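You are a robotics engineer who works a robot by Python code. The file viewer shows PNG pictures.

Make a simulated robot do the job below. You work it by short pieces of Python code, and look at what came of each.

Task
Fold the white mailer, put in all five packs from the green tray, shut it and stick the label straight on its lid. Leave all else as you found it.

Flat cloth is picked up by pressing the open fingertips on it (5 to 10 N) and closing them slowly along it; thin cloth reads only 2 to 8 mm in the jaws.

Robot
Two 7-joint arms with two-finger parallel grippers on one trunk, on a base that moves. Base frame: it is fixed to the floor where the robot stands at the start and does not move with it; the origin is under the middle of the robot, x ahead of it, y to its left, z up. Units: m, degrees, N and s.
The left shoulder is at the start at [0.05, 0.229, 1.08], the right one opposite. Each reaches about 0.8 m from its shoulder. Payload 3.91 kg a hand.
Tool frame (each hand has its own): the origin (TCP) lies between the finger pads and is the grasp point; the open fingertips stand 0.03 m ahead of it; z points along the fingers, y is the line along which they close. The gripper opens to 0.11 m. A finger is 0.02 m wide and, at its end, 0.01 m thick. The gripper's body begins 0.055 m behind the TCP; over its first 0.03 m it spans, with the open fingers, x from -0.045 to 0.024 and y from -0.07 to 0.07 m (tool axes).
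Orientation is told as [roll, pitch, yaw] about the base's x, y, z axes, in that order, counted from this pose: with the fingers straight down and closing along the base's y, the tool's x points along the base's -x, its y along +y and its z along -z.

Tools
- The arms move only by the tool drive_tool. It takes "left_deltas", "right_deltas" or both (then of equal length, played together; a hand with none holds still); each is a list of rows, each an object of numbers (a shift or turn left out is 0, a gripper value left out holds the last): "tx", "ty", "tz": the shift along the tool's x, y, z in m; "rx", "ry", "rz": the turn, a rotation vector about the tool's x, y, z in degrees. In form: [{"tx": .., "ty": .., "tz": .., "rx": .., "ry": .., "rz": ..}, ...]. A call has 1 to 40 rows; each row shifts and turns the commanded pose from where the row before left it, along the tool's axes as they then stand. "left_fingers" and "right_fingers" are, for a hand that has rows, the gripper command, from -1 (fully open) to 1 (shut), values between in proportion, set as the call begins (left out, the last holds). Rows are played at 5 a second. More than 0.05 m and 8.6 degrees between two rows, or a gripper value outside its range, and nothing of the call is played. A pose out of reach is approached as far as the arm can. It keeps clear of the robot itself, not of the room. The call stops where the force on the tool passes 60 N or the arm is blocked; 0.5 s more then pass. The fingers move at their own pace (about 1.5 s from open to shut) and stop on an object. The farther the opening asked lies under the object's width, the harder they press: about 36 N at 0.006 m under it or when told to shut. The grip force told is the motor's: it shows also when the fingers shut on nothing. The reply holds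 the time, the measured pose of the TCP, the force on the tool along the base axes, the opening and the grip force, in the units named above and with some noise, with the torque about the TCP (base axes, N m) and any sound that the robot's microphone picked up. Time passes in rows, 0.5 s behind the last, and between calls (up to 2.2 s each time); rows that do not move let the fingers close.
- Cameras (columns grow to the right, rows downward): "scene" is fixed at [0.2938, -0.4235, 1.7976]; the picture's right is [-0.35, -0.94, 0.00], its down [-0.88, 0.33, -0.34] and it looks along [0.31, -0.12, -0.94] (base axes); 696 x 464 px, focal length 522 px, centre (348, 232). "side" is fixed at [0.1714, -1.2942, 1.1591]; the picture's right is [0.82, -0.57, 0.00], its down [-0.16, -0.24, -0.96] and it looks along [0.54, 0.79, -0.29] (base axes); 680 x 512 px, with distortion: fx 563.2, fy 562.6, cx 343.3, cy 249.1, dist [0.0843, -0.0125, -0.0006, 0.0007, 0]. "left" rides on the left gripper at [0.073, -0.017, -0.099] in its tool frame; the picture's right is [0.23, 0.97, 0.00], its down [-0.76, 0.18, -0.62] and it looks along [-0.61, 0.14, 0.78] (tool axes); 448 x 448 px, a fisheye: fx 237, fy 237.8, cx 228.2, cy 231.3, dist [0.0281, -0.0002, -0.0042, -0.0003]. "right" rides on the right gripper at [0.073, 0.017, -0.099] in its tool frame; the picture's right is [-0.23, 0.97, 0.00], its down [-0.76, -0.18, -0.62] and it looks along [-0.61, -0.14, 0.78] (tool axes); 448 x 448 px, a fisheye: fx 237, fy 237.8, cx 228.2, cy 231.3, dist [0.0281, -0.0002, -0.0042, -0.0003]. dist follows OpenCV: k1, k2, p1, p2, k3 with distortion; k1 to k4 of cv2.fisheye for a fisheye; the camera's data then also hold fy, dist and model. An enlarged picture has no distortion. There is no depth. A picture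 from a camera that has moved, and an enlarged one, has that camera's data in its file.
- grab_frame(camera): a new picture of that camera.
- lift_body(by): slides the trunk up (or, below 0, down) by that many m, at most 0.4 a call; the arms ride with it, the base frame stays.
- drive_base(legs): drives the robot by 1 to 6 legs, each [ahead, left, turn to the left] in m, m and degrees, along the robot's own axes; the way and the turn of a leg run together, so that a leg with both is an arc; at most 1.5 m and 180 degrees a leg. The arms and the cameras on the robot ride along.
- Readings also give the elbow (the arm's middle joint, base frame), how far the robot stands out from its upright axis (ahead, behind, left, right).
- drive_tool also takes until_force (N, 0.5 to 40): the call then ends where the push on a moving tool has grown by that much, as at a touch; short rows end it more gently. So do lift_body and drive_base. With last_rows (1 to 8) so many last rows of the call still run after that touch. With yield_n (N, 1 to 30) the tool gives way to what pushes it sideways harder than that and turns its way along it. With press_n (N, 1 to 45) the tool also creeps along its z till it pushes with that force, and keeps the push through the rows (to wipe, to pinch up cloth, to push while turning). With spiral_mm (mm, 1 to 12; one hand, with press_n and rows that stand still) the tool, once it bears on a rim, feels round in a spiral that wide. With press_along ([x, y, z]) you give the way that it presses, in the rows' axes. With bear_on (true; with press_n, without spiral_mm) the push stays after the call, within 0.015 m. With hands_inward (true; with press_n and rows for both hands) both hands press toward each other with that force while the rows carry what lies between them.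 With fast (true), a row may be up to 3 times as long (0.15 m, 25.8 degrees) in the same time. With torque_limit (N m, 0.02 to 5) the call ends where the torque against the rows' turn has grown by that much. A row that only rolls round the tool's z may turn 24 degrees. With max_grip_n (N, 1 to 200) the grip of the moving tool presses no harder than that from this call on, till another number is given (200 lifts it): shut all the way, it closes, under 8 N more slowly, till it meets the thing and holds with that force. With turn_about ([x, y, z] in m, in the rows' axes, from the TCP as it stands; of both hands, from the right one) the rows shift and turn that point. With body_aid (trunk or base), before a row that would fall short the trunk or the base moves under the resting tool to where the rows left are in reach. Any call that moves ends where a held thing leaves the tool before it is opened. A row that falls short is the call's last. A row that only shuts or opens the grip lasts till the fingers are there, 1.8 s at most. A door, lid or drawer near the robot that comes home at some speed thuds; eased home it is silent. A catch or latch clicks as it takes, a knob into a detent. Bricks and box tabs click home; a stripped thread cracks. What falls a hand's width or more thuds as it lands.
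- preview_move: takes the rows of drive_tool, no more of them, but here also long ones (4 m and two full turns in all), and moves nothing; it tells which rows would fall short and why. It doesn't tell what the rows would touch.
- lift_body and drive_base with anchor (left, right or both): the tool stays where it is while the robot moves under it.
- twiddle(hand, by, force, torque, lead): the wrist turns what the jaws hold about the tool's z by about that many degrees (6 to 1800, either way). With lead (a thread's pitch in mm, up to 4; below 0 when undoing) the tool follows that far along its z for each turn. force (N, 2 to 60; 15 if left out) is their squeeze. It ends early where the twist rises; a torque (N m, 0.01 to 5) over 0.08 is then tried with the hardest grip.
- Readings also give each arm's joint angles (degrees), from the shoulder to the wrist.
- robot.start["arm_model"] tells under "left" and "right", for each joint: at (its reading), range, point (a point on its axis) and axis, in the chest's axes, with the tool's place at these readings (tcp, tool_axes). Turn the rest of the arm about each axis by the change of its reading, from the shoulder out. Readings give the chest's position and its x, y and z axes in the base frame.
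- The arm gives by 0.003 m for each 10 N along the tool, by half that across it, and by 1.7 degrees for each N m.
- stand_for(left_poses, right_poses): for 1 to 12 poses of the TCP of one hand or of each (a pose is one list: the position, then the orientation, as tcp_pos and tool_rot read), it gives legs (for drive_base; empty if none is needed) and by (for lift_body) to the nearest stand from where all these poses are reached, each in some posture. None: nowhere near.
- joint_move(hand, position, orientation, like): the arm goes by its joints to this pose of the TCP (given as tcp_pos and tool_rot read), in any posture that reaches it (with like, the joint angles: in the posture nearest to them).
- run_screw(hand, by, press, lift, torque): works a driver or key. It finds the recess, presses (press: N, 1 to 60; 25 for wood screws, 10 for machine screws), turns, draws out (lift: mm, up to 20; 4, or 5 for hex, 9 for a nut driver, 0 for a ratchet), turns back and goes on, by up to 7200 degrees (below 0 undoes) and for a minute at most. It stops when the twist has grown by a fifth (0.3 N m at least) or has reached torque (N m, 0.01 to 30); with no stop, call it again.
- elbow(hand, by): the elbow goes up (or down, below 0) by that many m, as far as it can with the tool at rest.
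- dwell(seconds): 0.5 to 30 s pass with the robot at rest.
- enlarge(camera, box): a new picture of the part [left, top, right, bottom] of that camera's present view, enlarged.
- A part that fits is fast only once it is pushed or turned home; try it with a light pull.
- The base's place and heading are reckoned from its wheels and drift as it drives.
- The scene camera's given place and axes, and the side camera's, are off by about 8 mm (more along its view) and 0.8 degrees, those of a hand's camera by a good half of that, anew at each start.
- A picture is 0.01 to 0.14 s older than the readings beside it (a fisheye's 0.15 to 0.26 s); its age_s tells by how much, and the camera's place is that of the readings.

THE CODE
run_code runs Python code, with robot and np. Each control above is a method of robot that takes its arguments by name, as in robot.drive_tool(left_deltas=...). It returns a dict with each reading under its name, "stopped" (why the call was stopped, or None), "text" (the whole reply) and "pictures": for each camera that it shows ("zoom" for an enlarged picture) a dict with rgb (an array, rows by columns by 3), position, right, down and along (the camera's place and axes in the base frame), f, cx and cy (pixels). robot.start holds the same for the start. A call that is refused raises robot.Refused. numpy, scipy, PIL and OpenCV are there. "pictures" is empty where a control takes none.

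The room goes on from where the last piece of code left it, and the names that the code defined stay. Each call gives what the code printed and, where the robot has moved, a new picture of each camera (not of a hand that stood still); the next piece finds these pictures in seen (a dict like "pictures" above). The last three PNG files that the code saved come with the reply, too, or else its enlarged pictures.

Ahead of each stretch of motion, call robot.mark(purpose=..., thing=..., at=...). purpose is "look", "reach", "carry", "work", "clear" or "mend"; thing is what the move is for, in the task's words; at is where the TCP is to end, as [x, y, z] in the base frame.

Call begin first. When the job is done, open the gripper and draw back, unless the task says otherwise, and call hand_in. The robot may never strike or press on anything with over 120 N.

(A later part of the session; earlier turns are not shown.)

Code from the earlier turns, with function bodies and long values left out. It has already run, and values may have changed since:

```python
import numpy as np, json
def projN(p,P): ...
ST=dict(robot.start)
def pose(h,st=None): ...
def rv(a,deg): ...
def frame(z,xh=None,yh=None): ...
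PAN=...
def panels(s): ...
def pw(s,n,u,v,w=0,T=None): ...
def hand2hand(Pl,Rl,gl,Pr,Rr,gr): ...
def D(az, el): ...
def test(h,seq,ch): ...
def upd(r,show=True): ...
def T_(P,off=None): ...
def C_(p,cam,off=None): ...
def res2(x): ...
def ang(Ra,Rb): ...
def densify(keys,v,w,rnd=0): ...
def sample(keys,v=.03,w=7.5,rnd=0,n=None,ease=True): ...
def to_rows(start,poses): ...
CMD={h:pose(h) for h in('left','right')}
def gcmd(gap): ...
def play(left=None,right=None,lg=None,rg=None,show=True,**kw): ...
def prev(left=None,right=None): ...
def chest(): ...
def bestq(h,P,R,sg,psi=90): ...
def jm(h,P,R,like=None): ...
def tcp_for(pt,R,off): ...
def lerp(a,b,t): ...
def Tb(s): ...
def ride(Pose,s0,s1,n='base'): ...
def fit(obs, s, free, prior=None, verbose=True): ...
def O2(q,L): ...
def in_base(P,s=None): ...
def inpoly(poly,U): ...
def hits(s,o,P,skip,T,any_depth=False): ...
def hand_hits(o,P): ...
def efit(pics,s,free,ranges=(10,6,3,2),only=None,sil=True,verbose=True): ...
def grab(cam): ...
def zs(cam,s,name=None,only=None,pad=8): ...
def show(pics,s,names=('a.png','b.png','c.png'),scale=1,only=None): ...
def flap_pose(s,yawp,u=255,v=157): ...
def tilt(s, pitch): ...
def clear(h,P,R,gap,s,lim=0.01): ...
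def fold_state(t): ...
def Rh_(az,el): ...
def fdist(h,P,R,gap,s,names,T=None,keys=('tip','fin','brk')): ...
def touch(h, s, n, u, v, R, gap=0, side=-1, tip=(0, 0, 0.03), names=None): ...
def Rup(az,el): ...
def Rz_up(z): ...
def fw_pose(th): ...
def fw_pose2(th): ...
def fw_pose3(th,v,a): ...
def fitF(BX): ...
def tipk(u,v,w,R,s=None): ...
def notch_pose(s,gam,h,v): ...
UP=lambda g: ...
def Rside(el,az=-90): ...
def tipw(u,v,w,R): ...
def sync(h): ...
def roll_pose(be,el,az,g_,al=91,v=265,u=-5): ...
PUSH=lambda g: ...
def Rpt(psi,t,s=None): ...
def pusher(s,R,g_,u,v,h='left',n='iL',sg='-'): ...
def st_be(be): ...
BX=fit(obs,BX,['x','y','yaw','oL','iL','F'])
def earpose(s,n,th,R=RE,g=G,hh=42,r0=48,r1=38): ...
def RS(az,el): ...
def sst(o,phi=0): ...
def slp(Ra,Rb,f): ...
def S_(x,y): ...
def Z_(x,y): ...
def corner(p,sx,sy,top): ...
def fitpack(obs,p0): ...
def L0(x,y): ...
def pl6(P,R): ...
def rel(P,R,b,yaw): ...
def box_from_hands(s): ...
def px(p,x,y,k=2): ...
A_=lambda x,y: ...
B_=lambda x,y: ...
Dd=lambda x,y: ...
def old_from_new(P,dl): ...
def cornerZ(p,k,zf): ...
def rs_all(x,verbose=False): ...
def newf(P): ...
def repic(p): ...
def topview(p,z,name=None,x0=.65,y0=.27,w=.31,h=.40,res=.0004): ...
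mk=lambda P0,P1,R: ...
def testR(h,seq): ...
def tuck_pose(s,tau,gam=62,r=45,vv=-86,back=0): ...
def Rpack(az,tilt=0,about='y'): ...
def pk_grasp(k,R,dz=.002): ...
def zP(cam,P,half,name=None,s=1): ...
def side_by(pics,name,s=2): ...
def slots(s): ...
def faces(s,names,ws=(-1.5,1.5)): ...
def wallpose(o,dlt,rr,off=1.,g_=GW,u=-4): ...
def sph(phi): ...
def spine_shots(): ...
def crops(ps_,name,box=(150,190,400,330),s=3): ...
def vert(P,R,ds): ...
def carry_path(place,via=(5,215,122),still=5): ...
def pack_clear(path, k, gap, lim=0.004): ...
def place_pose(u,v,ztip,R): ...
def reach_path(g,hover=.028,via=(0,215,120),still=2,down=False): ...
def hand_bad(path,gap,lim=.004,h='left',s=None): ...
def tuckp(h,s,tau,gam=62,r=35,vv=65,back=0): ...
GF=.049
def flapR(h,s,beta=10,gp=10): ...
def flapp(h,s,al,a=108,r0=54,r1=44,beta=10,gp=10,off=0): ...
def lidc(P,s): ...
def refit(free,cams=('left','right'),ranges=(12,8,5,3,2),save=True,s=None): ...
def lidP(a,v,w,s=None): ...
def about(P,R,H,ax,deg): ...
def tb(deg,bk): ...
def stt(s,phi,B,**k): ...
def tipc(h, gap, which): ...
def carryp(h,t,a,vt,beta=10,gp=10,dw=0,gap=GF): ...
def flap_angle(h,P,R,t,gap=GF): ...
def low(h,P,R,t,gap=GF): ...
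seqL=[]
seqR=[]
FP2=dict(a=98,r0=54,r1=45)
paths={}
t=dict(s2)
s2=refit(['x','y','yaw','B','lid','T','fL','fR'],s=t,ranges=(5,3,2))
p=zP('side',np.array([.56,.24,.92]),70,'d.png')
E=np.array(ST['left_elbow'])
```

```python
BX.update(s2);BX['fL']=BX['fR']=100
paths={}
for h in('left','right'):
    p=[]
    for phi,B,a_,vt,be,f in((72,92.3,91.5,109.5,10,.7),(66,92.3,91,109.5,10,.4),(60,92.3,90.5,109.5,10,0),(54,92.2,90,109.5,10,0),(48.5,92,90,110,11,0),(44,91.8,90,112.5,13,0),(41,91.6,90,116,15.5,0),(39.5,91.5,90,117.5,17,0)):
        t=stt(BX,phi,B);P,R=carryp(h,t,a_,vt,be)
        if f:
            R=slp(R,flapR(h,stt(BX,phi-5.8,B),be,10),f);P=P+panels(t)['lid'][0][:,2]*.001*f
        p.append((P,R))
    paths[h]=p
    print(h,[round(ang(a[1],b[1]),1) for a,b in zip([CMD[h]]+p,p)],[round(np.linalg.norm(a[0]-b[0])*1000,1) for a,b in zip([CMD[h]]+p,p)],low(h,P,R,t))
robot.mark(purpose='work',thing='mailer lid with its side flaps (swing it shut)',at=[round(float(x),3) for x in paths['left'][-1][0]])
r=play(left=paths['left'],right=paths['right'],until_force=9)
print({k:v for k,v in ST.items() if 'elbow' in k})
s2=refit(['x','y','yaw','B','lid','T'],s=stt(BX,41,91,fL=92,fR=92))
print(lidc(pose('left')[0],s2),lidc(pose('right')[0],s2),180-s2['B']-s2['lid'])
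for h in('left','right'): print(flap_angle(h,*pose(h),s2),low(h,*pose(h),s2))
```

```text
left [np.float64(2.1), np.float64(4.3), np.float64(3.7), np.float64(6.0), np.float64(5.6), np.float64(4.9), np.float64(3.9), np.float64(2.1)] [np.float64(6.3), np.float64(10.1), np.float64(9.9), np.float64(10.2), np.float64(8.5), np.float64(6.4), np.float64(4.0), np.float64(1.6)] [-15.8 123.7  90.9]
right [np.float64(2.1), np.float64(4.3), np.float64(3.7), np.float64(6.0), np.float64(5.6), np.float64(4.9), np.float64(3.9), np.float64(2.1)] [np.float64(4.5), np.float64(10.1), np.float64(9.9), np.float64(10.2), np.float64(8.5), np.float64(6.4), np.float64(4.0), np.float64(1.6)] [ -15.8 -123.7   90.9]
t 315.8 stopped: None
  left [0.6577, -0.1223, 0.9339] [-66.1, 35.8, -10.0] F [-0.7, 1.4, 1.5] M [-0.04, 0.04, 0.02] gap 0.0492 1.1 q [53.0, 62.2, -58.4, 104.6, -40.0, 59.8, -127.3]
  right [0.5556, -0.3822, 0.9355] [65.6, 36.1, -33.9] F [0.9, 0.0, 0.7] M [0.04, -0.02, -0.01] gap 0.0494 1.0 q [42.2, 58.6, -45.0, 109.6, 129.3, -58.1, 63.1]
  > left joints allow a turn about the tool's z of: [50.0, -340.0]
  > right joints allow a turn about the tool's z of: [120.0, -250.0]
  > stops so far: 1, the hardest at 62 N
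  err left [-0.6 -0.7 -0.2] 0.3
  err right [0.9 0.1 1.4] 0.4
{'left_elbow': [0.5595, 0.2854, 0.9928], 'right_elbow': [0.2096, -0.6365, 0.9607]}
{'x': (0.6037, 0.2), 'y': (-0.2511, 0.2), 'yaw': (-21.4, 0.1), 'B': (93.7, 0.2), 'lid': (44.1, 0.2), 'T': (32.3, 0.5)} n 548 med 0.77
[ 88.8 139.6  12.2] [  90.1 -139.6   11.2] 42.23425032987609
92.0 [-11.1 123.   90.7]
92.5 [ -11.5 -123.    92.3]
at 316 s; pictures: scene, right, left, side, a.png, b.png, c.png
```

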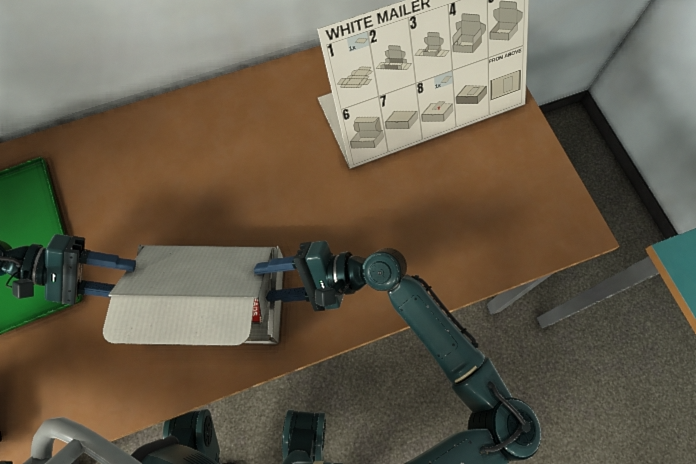

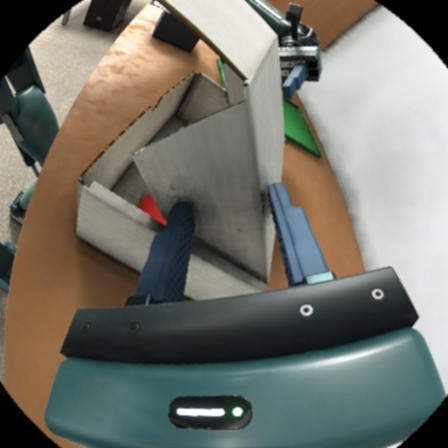

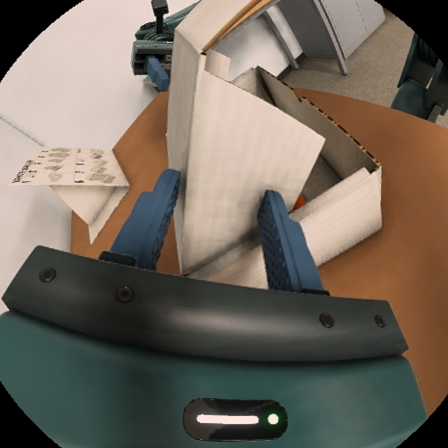

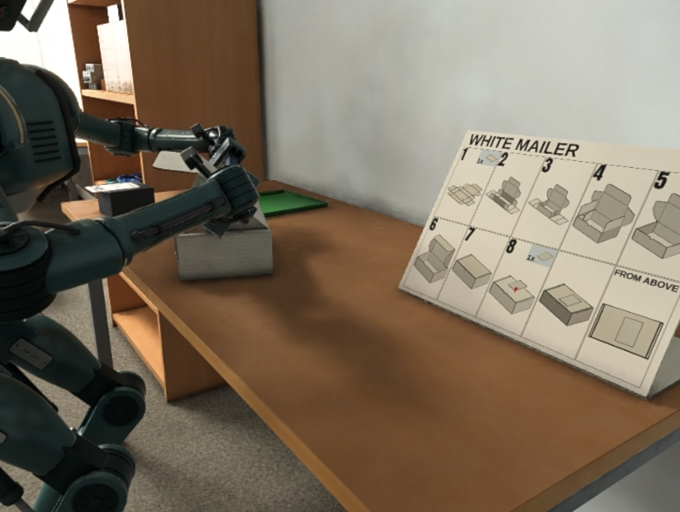

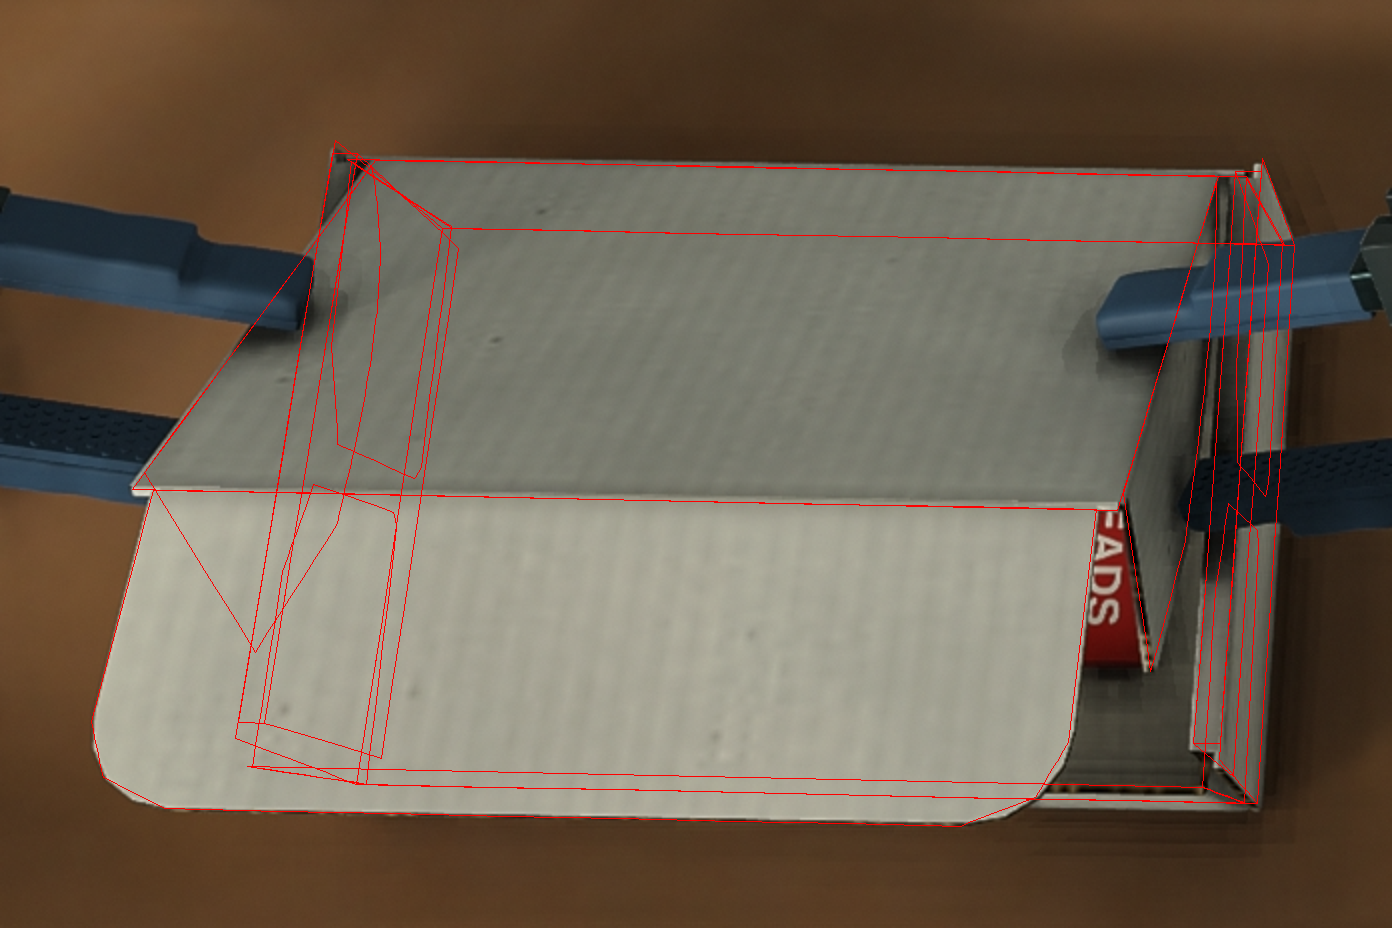

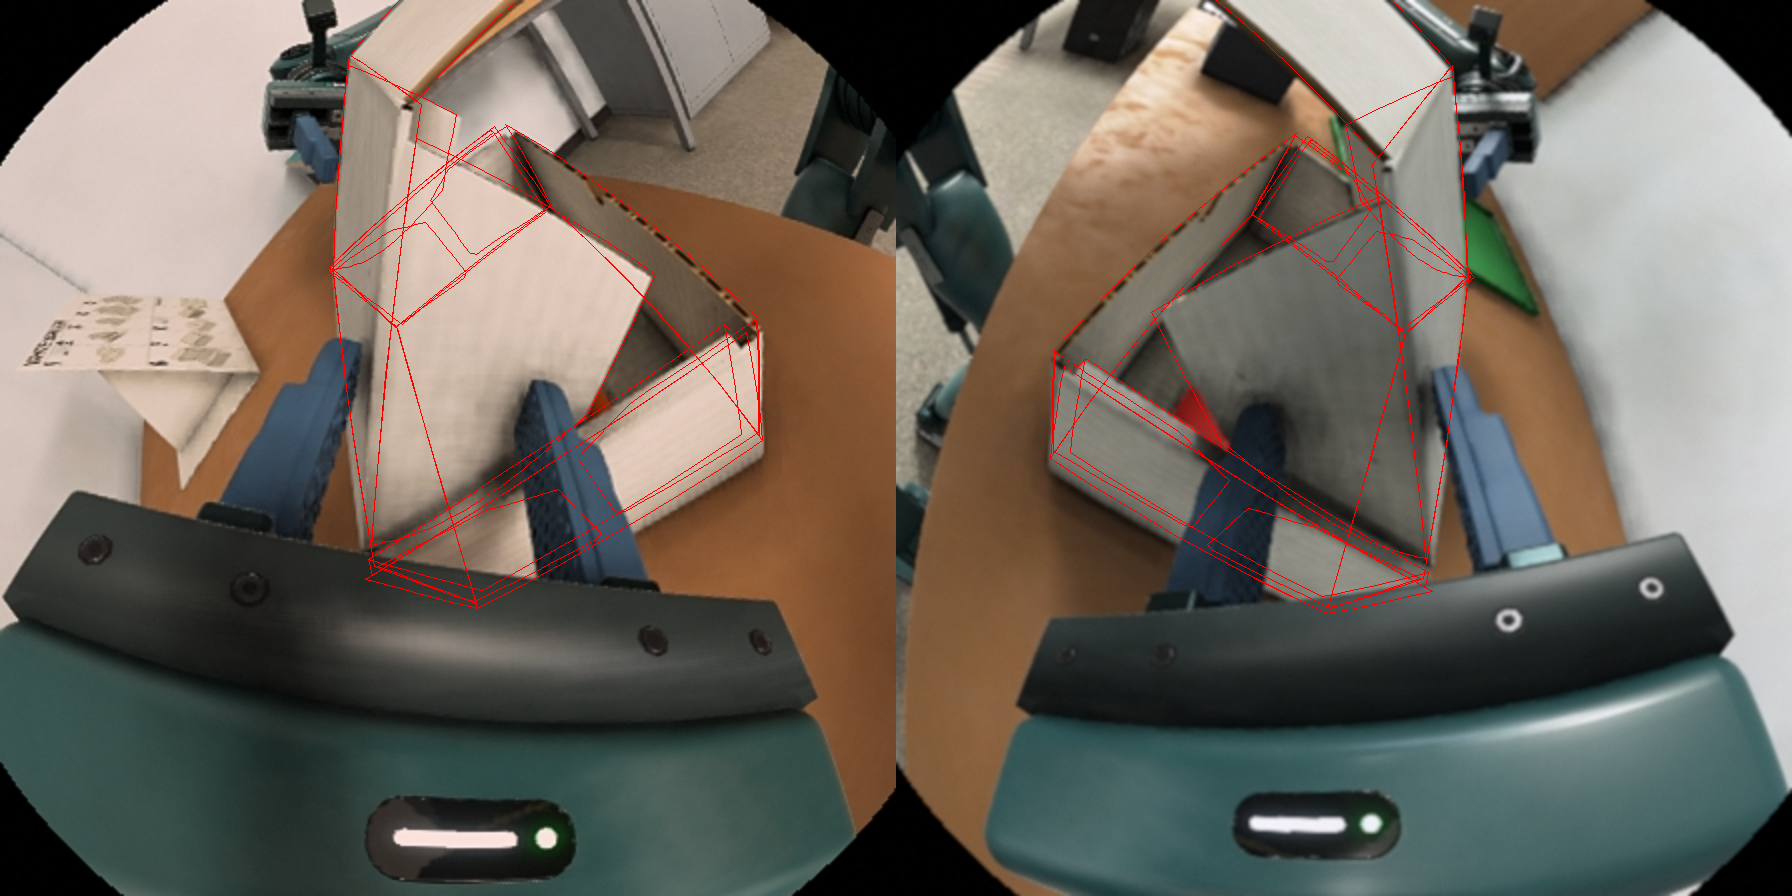

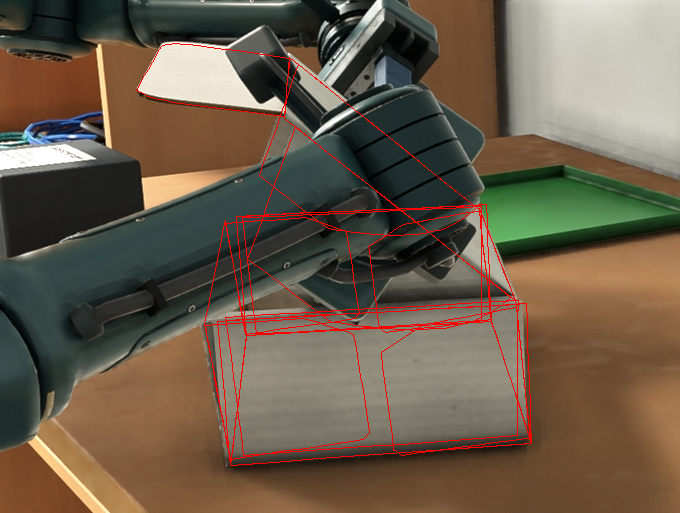

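```python
BX.update(s2)
P,R=pose('right');dn=R.T@np.array([0,0,-1.])
def row(d): return dict(tx=float(d[0]),ty=float(d[1]),tz=float(d[2]))
robot.mark(purpose='work',thing='mailer (hold it down by its right wall)',at=[round(float(x),3) for x in P-[0,0,.009]])
r=upd(robot.drive_tool(right_deltas=[row(dn*.002),row(dn*.001),row(dn*0),row(dn*0),row(dn*0),row(dn*0)],press_n=10,press_along=[float(x) for x in dn],bear_on=True))
print(r['text'])
s2=refit(['x','y','yaw','B','lid','T'],s=stt(BX,37,93))
print(lidc(pose('left')[0],s2),lidc(pose('right')[0],s2),180-s2['B']-s2['lid'])
for h in('left','right'): print(flap_angle(h,*pose(h),s2),low(h,*pose(h),s2))
```

```text
t 318.0 stopped: None
  left [0.6578, -0.1222, 0.9337] [-66.1, 35.8, -10.0] F [0.8, 1.2, 0.3] M [-0.01, 0.0, -0.07] gap 0.0492 0.1 q [53.0, 62.1, -58.4, 104.5, -40.1, 59.9, -127.3]
  right [0.5544, -0.3828, 0.9274] [66.2, 35.7, -33.5] F [2.0, -1.6, 5.3] M [0.11, -0.05, -0.02] gap 0.0482 0.0 q [40.9, 58.2, -44.9, 108.9, 129.3, -57.8, 61.2]
  > right joints allow a turn about the tool's z of: [120.0, -250.0]
  > stops so far: 1, the hardest at 62 N
t: 318.0
left_tcp_pos: [0.6578, -0.1222, 0.9337]
left_tool_rot: [-66.1, 35.8, -10.0]
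left_contact_force: [0.8, 1.2, 0.3]
left_mean force: [0.42, 1.55, -0.49]
left_moment: [-0.01, 0.0, -0.07]
left_finger_gap: 0.0492
left_grip_force: 0.1
left_joint angles: [53.0, 62.1, -58.4, 104.5, -40.1, 59.9, -127.3]
left_elbow: [0.5556, 0.2879, 0.9893]
right_tcp_pos: [0.5544, -0.3828, 0.9274]
right_tool_rot: [66.2, 35.7, -33.5]
right_contact_force: [2.0, -1.6, 5.3]
right_mean force: [0.4, -0.98, 5.08]
right_still pressing with: 10
right_moment: [0.11, -0.05, -0.02]
right_finger_gap: 0.0482
right_grip_force: 0.0
right_joint angles: [40.9, 58.2, -44.9, 108.9, 129.3, -57.8, 61.2]
right_elbow: [0.2107, -0.6343, 0.9549]
right joints allow a turn about the tool's z of: [120.0, -250.0]
trunk travel left (down, up): [-0.298, 0.205]
robot x, y, heading: [0.2114, -0.115, -20.3]
stands out: [0.48, 0.295, 0.566, 0.558]
chest position: [0.2116, -0.1157, 1.0772]
chest axes: [[0.9383, -0.3457, 0.0002], [0.3457, 0.9383, -0.0002], [-0.0001, 0.0002, 1.0]]
stops so far: 1, the hardest at 62 N
{'x': (0.6025, 0.2), 'y': (-0.251, 0.2), 'yaw': (-21.4, 0.1), 'B': (92.8, 0.2), 'lid': (48.8, 0.2), 'T': (31.9, 0.4)} n 552 med 0.7
[ 89.3 140.1   6.5] [  86.4 -140.3   12.2] 38.400698214332984
91.8 [-10.  123.4  90.5]
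91.7 [ -10.9 -123.4   84.2]
at 318 s; pictures: scene, right, side, a.png, b.png, c.png
```

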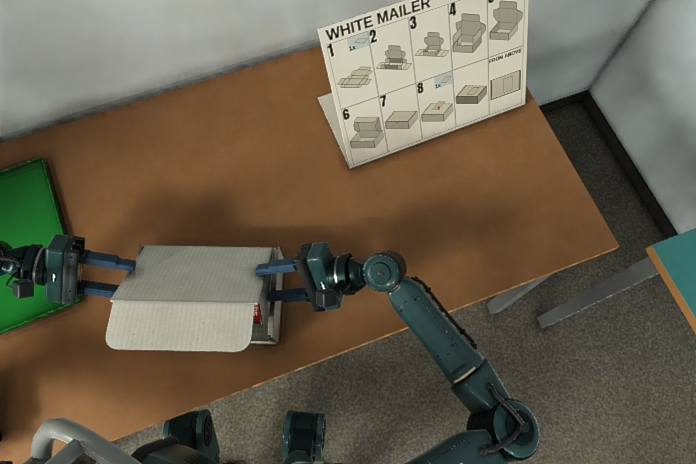

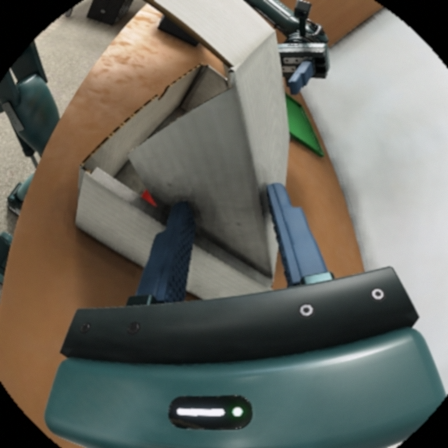

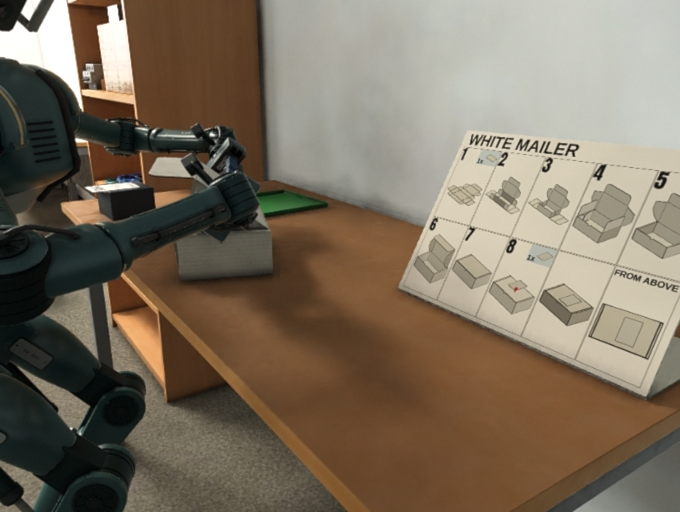

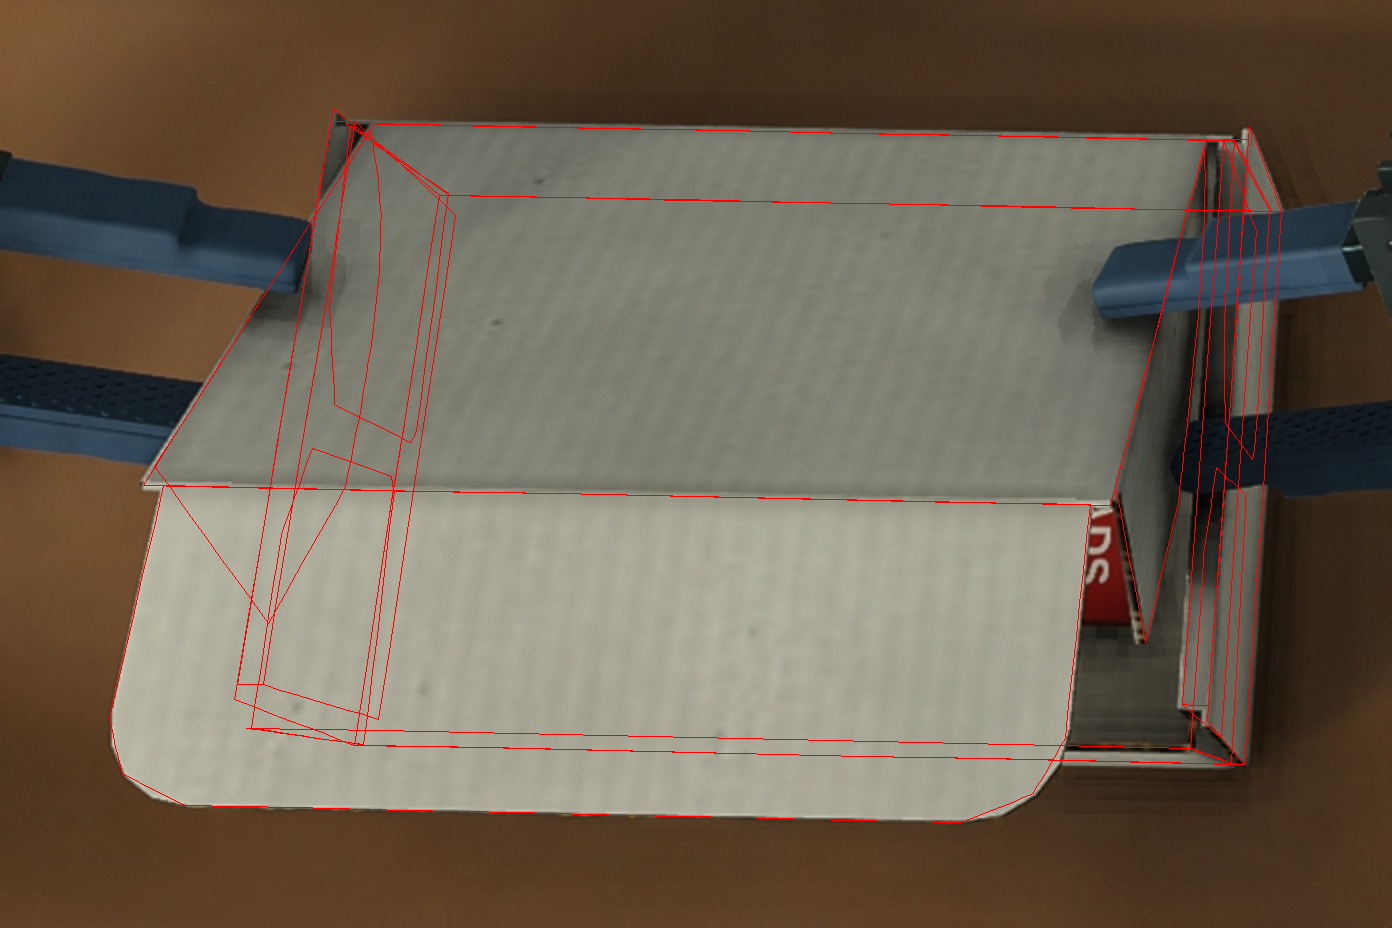

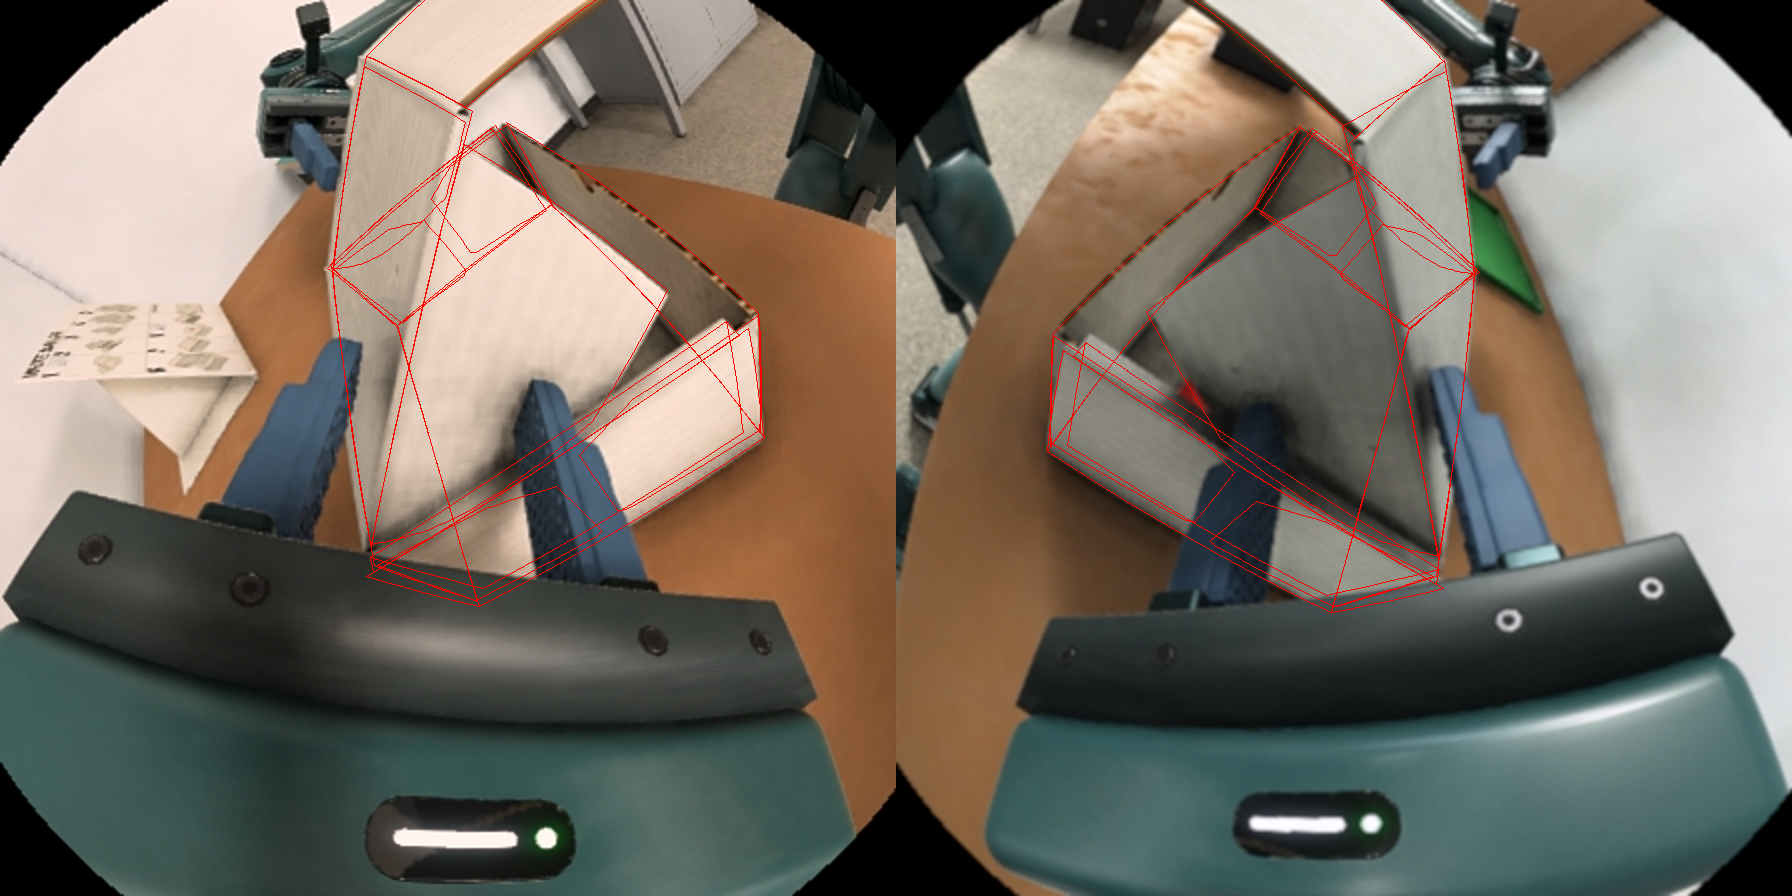

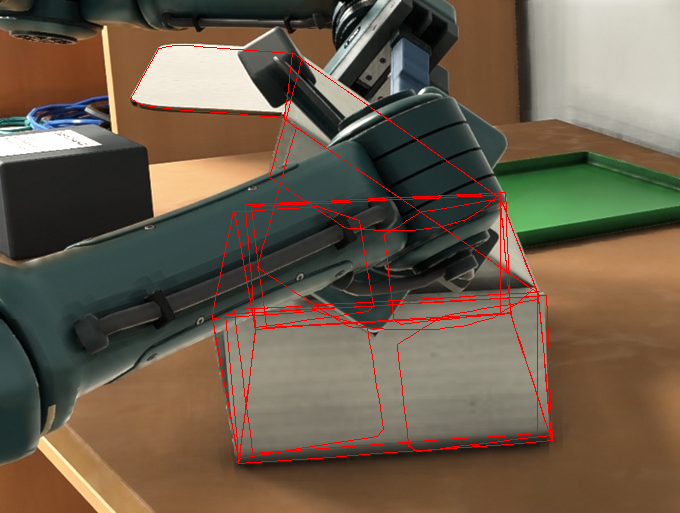

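```python
BX.update(s2);BX['fL']=BX['fR']=91.5
def Rg(el,s=None): return rv([0,0,1],(s or BX)['yaw'])@frame(D(0,el),xh=[0,-1,0])
GG=.078;VG=-35
def grabp(t,el,r=55,gap=GG,off=0,v=VG):
    R=Rg(el,t);Tt=panels(t)['T'];nr=-Tt[0][:,2]
    pt=pw(t,'T',323+r,v,-1.5)
    P=pt-R@np.array([0,gap/2,.03])
    # the finger's outer corner may touch first
    d=((P+R@np.array([0,gap/2+.01,.03]))-pt)@nr
    return P+nr*(max(0,-d)+off),R
def upper_gap(P,R,t,gap=GG):
    return min(-lidc(P+R@c_1,t)[2]-1.5 for c_1 in tipc('left',gap,-1)),lidc(P+R@np.array([0,-gap/2,.03]),t)[0]
print(np.round(Rg(80),2))
seq=[]
for phi,B,tau,el in((38,92.8,32,86),(38,92.8,60,86),(38,92,85,84),(38,91,104,80),(30,91,104,72),(22,91,104,64)):
    t=stt(BX,phi,B,T=tau);P,R=grabp(t,el);seq.append((f'{phi}/{tau}',P,R))
    print(phi,tau,np.round(P,3),'upper',np.round(upper_gap(P,R,t),1),'tuck tip',in_base(pw(t,'T',400,0,-1.5),t),'finger',in_base(P+R@np.array([0,GG/2+.01,.03]),t),hand2hand(P,R,GG,*pose('right'),GF))
print('front top',in_base(pw(BX,'F',-163.5,0,1.5),BX),'lid hinge',in_base(pw(BX,'lid',164,0,0),BX))
testR('left',seq)
```

```text
[[-0.36 -0.92  0.16]
 [-0.93  0.36 -0.06]
 [ 0.   -0.17 -0.98]]
38 32 [ 0.53  -0.26   1.023] upper [ 24.3 149.4] tuck tip [-123.2   -0.   188.8] finger [-111.1  -35.   187.6] (78, ('tip-', 'tip+'))
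38 60 [ 0.532 -0.261  0.995] upper [  3.8 129.8] tuck tip [-118.7   -0.   151.8] finger [-108.3  -35.   159.4] (64, ('tip-', 'tip+'))
38 85 [ 0.545 -0.266  0.976] upper [ -2.  109.2] tuck tip [-99.2   0.  124. ] finger [-94.2 -35.  139.1] (57, ('tip-', 'tip+'))
38 104 [ 0.557 -0.271  0.968] upper [ 2.7 95. ] tuck tip [-76.9  -0.  109.6] finger [-77.8 -35.  128. ] (56, ('tip-', 'tip+'))
30 104 [ 0.547 -0.267  0.951] upper [ 2.7 95. ] tuck tip [-79.3  -0.   87.4] finger [-82.7 -35.  105.4] (56, ('tip-', 'tip+'))
22 104 [ 0.54  -0.264  0.933] upper [ 2.7 95. ] tuck tip [-78.5   0.   65. ] finger [-84.5 -35.   82.4] (58, ('fin-', 'tip+'))
front top [-88.1  -0.   80.8] lid hinge [78.5 -0.  81.4]
38/32    | q6+ [[0, 102]] [98, 10, -72, 105, -82, 107, 6] | q6- [[12, 48]] [135, 9, -110, 105, 128, -71, 171]
38/60    | q6+ [[0, 108]] [95, 10, -75, 106, -85, 104, 5] | q6- [[12, 42]] [137, 6, -116, 106, 130, -64, 169]
38/85    | q6+ [[0, 108]] [93, 11, -77, 106, -89, 103, 4] | q6- [[12, 42]] [135, 5, -118, 106, 126, -61, 170]
38/104   | q6+ [[0, 108]] [92, 11, -78, 106, -94, 102, 3] | q6- [[6, 36]] [138, 2, -123, 106, 125, -56, 170]
30/104   | q6+ [[0, 108]] [90, 11, -80, 114, -104, 103, 9] | q6- [[0, 12], [48, 96]] [90, 11, -80, 114, 76, -103, -171]
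22/104   | q6+ [[0, 108]] [87, 10, -83, 120, -114, 105, 14] | q6- [[6, 108]] [87, 10, -83, 120, 66, -105, -166]
at 318 s; pictures: none, as the robot has not moved
```

```python
def bP(u,v,h,s=None): return pw(s or BX,'base',u,v,h)
P0,R0_=sync('left')
print(in_base(P0))
Pe,Re=grabp(stt(BX,38,92.8,T=32),86,r=53,off=.018)
print(in_base(Pe),ang(R0_,Re))
b0=in_base(P0)
keys=[(P0,R0_),(bP(b0[0],b0[1]+30,b0[2]+10),slp(R0_,Re,.06)),(bP(-20,178,215),slp(R0_,Re,.36)),(bP(-45,100,262),slp(R0_,Re,.66)),(bP(-62,0,256),slp(R0_,Re,.92)),(Pe,Re)]
pathL=sample(keys,v=.036,w=8.0,rnd=.6);print(len(pathL))
fine=sample(keys,v=.036,w=8.0,rnd=.6,n=45)
print(hand_bad(fine,GF,.008,'left'))
print([tuple(np.round(in_base(P)).astype(int)) for P,R in pathL])
to_rows(CMD['left'],pathL)
prev(left=pathL)
```

```text
[  4.5 140.1 131.8]
[-60.5 -35.  238.6] 86.01962848742453
13
[(0, {'tip-/lid': 7.6, 'tip+/fL': 3.9})]
[(np.int64(4), np.int64(153), np.int64(138)), (np.int64(0), np.int64(169), np.int64(154)), (np.int64(-7), np.int64(174), np.int64(175)), (np.int64(-14), np.int64(175), np.int64(196)), (np.int64(-21), np.int64(170), np.int64(215)), (np.int64(-28), np.int64(152), np.int64(230)), (np.int64(-35), np.int64(130), np.int64(244)), (np.int64(-42), np.int64(106), np.int64(256)), (np.int64(-49), np.int64(77), np.int64(260)), (np.int64(-54), np.int64(44), np.int64(259)), (np.int64(-59), np.int64(12), np.int64(255)), (np.int64(-61), np.int64(-20), np.int64(246)), (np.int64(-60), np.int64(-35), np.int64(239))]
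every row is in reach
at 318 s; pictures: scene, side
```

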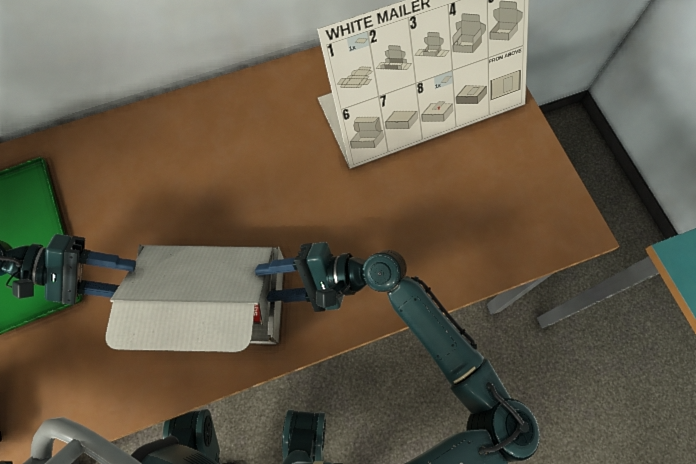

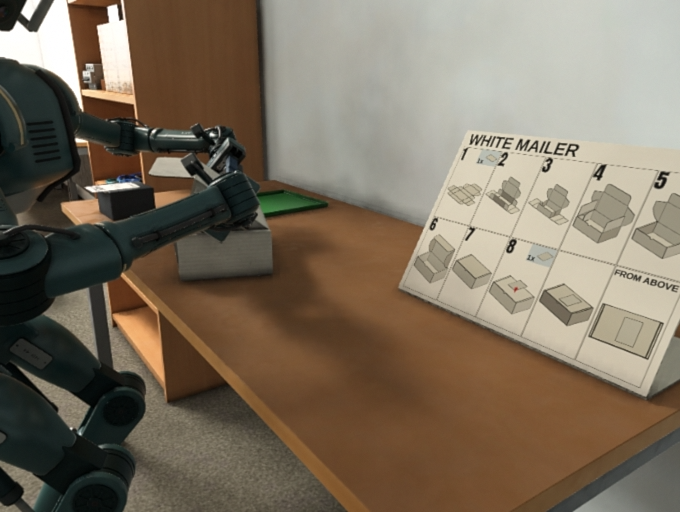

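```python
robot.mark(purpose='reach',thing='tuck flap of the mailer',at=[round(float(x),3) for x in Pe])
r=play(left=pathL)
print({k:v for k,v in ST.items() if 'right' in k and ('tcp' in k or 'force' in k or 'press' in k or 'gap' in k)})
s2=refit(['x','y','yaw','B','lid','T'])
print(180-s2['B']-s2['lid'],low('right',*pose('right'),s2),in_base(pose('left')[0],s2))
```

```text
t 321.2 stopped: None
  left [0.5341, -0.2645, 1.039] [-4.1, -0.4, 68.8] F [-0.1, 0.1, -0.3] M [0.0, -0.02, 0.0] gap 0.0492 0.1 q [108.5, 11.1, -81.2, 102.0, -73.6, 98.4, 2.2]
  right [0.5551, -0.3821, 0.926] [66.6, 35.7, -33.4] F [1.7, 0.2, 9.4] M [0.23, -0.01, -0.03] gap 0.0483 0.1 q [40.4, 58.2, -44.9, 108.7, 129.5, -57.6, 60.6]
  > left joints allow a turn about the tool's z of: [170.0, -220.0]
  > stops so far: 1, the hardest at 62 N
  err left [ 0.6 -3.  -1.5] 0.5
{'right_tcp_pos': [0.5551, -0.3821, 0.926], 'right_contact_force': [1.7, 0.2, 9.4], 'right_finger_gap': 0.0483, 'right_grip_force': 0.1, 'right_mean force': [0.4, -0.98, 5.08], 'right_still pressing with': 10}
{'x': (0.6024, 0.2), 'y': (-0.2506, 0.2), 'yaw': (-21.4, 0.1), 'B': (92.3, 0.2), 'lid': (49.7, 0.3), 'T': (31.5, 0.4)} n 549 med 0.71
38.0459819191966 [ -10.1 -122.6   82.9] [-58.5 -37.9 237.1]
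at 321 s; pictures: scene, left, side, a.png, b.png, c.png
```

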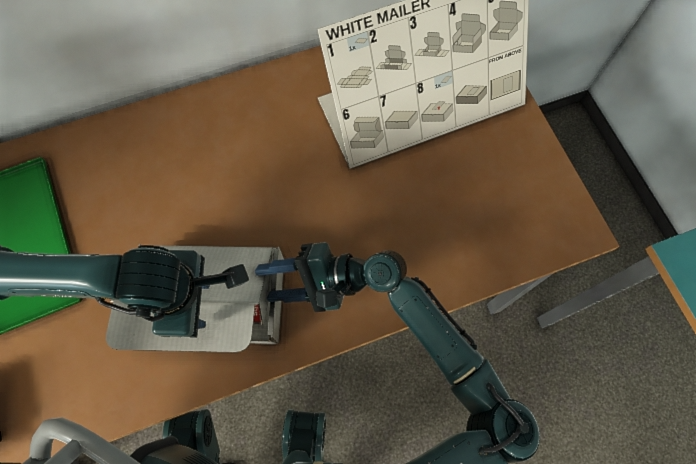

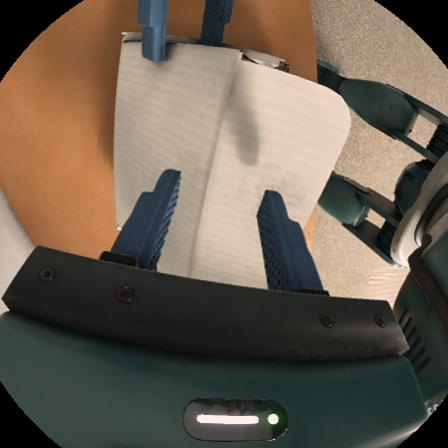

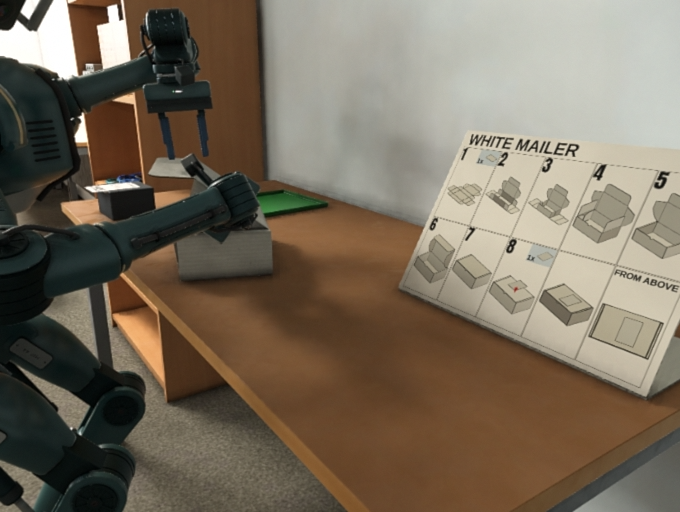

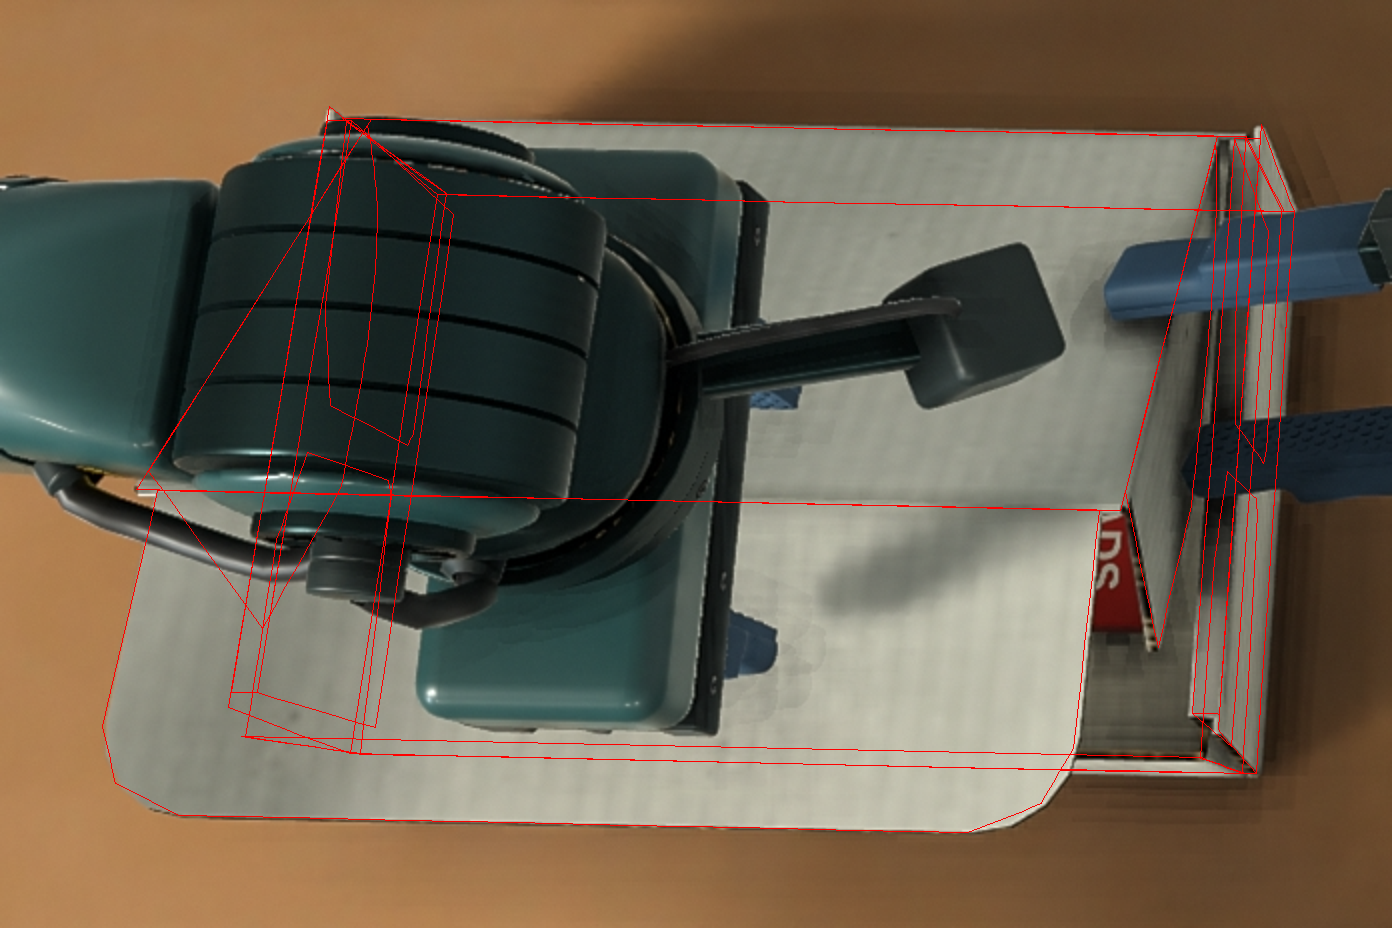

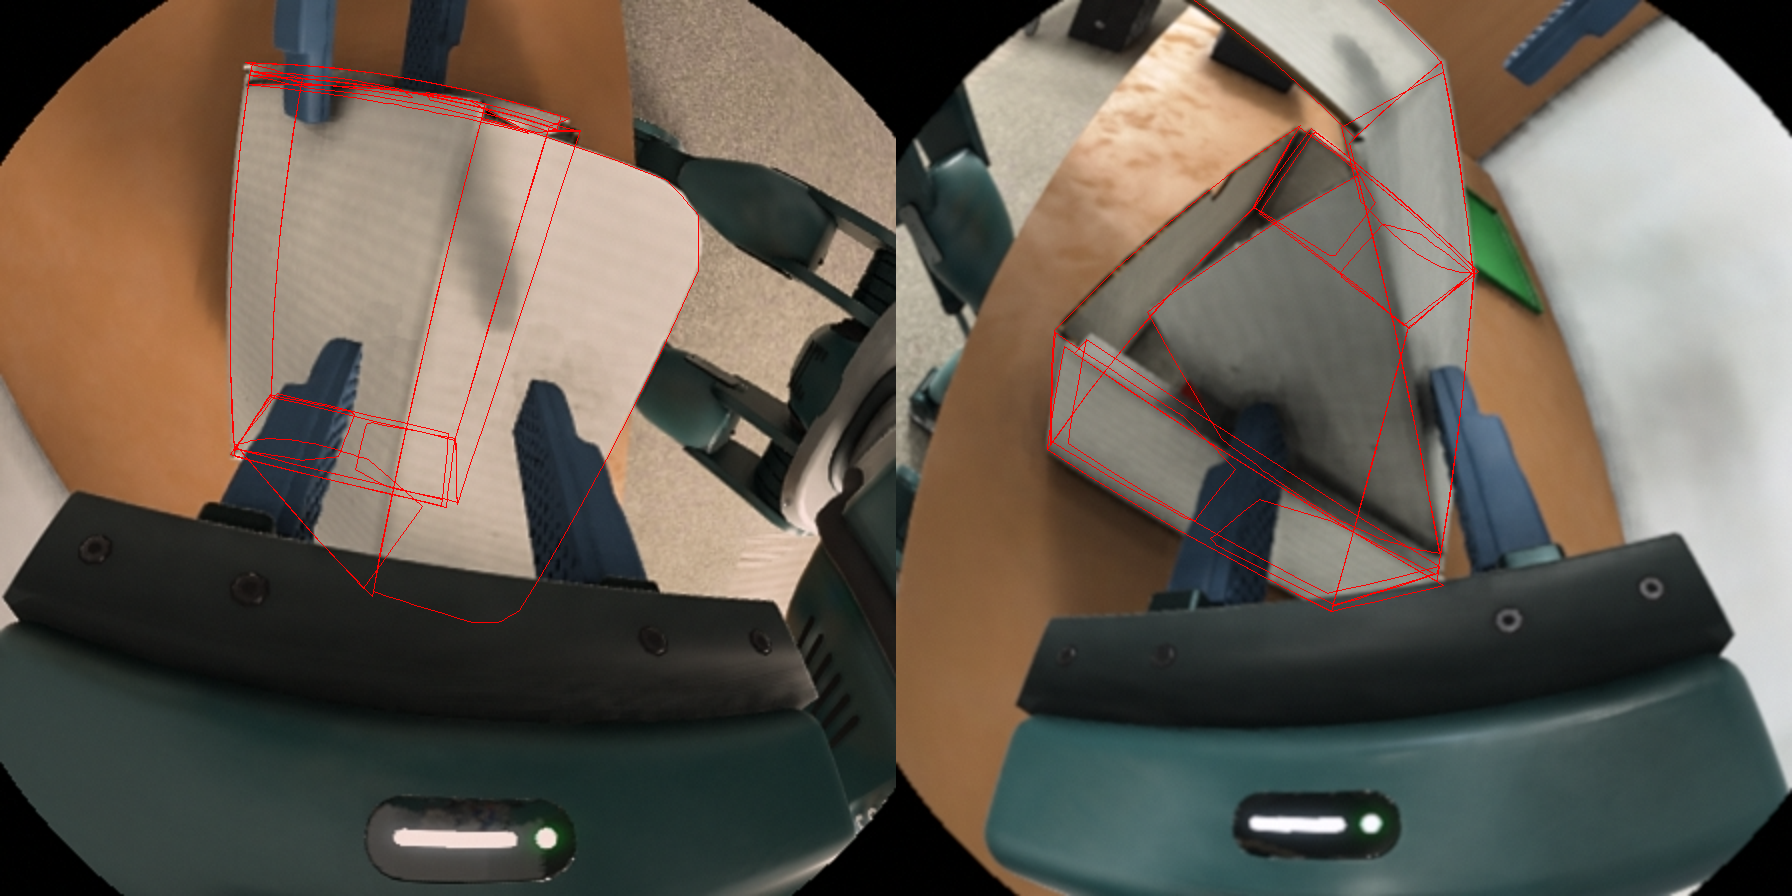

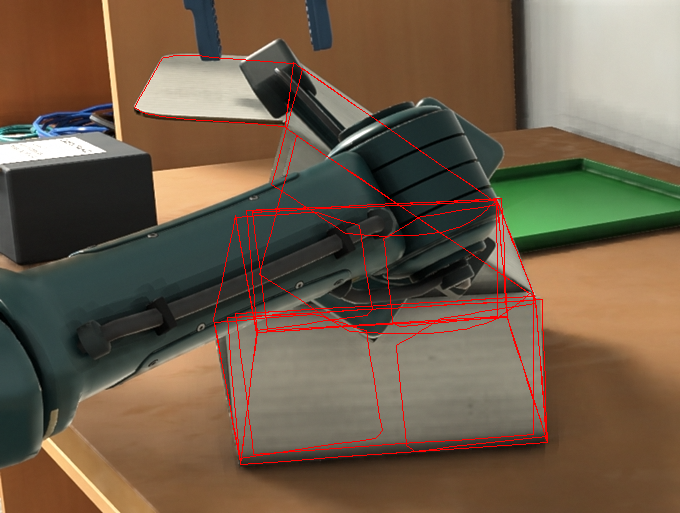

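```python
BX.update(s2)
p=[grabp(stt(BX,38,92.3,T=32),86,r=53,off=o) for o in(.014,.008,.002)]
for phi,B,tau,el in((38,92.3,37,85.5),(37.8,92.3,46,84.5),(37.5,92.2,56,83),(37.2,92,66,81.5),(37,91.7,76,80),(36.7,91.4,86,79),(36.3,91.1,94,78.5),(36,91,100,78.5),(36,91,103,78.5)):
    t=stt(BX,phi,B,T=tau);P,R=grabp(t,el,r=53);p.append((P,R));print(tau,np.round(upper_gap(P,R,t),1))
robot.mark(purpose='work',thing='tuck flap of the mailer (fold it down)',at=[round(float(x),3) for x in p[-1][0]])
r=play(left=p,lg=GG)
s2=refit(['x','y','yaw','B','lid','T'],s=t)
P,R=pose('left')
print(180-s2['B']-s2['lid'],'upper',upper_gap(P,R,s2),'tip',in_base(pw(s2,'T',400,0,-1.5),s2),low('right',*pose('right'),s2))
```

```text
37 [ 21.3 145.3]
46 [ 14.9 140.1]
56 [ 10.1 134.2]
66 [  6.5 127.5]
76 [  4.5 120.1]
86 [  3.4 111.7]
94 [  3.3 104.4]
100 [ 3.6 98.6]
103 [ 4.  95.8]
t 323.9 stopped: None
  left [0.5545, -0.2688, 0.9631] [-11.0, -0.3, 68.6] F [-2.9, 1.1, 1.9] M [0.06, 0.16, -0.01] gap 0.0783 1.5 q [103.0, 12.4, -89.2, 108.1, -87.7, 90.6, 4.6]
  right [0.5551, -0.3819, 0.9255] [66.3, 35.9, -33.5] F [0.8, -2.1, 9.7] M [0.17, 0.09, 0.0] gap 0.0478 0.1 q [40.6, 58.0, -45.0, 108.6, 129.4, -57.9, 60.7]
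  > left joints allow a turn about the tool's z of: [170.0, -170.0]
  > stops so far: 1, the hardest at 62 N
  err left [-0.3  0.7 -2.7] 0.6
{'x': (0.6027, 0.1), 'y': (-0.251, 0.2), 'yaw': (-21.2, 0.1), 'B': (92.7, 0.1), 'lid': (50.5, 0.3), 'T': (105.5, 0.3)} n 543 med 0.8
36.844714679322095 upper (np.float64(0.7999999999999998), np.float64(93.2)) tip [-78.    0.  105.6] [ -11.2 -122.3   82.4]
at 324 s; pictures: scene, left, side, a.png, b.png, c.png
```

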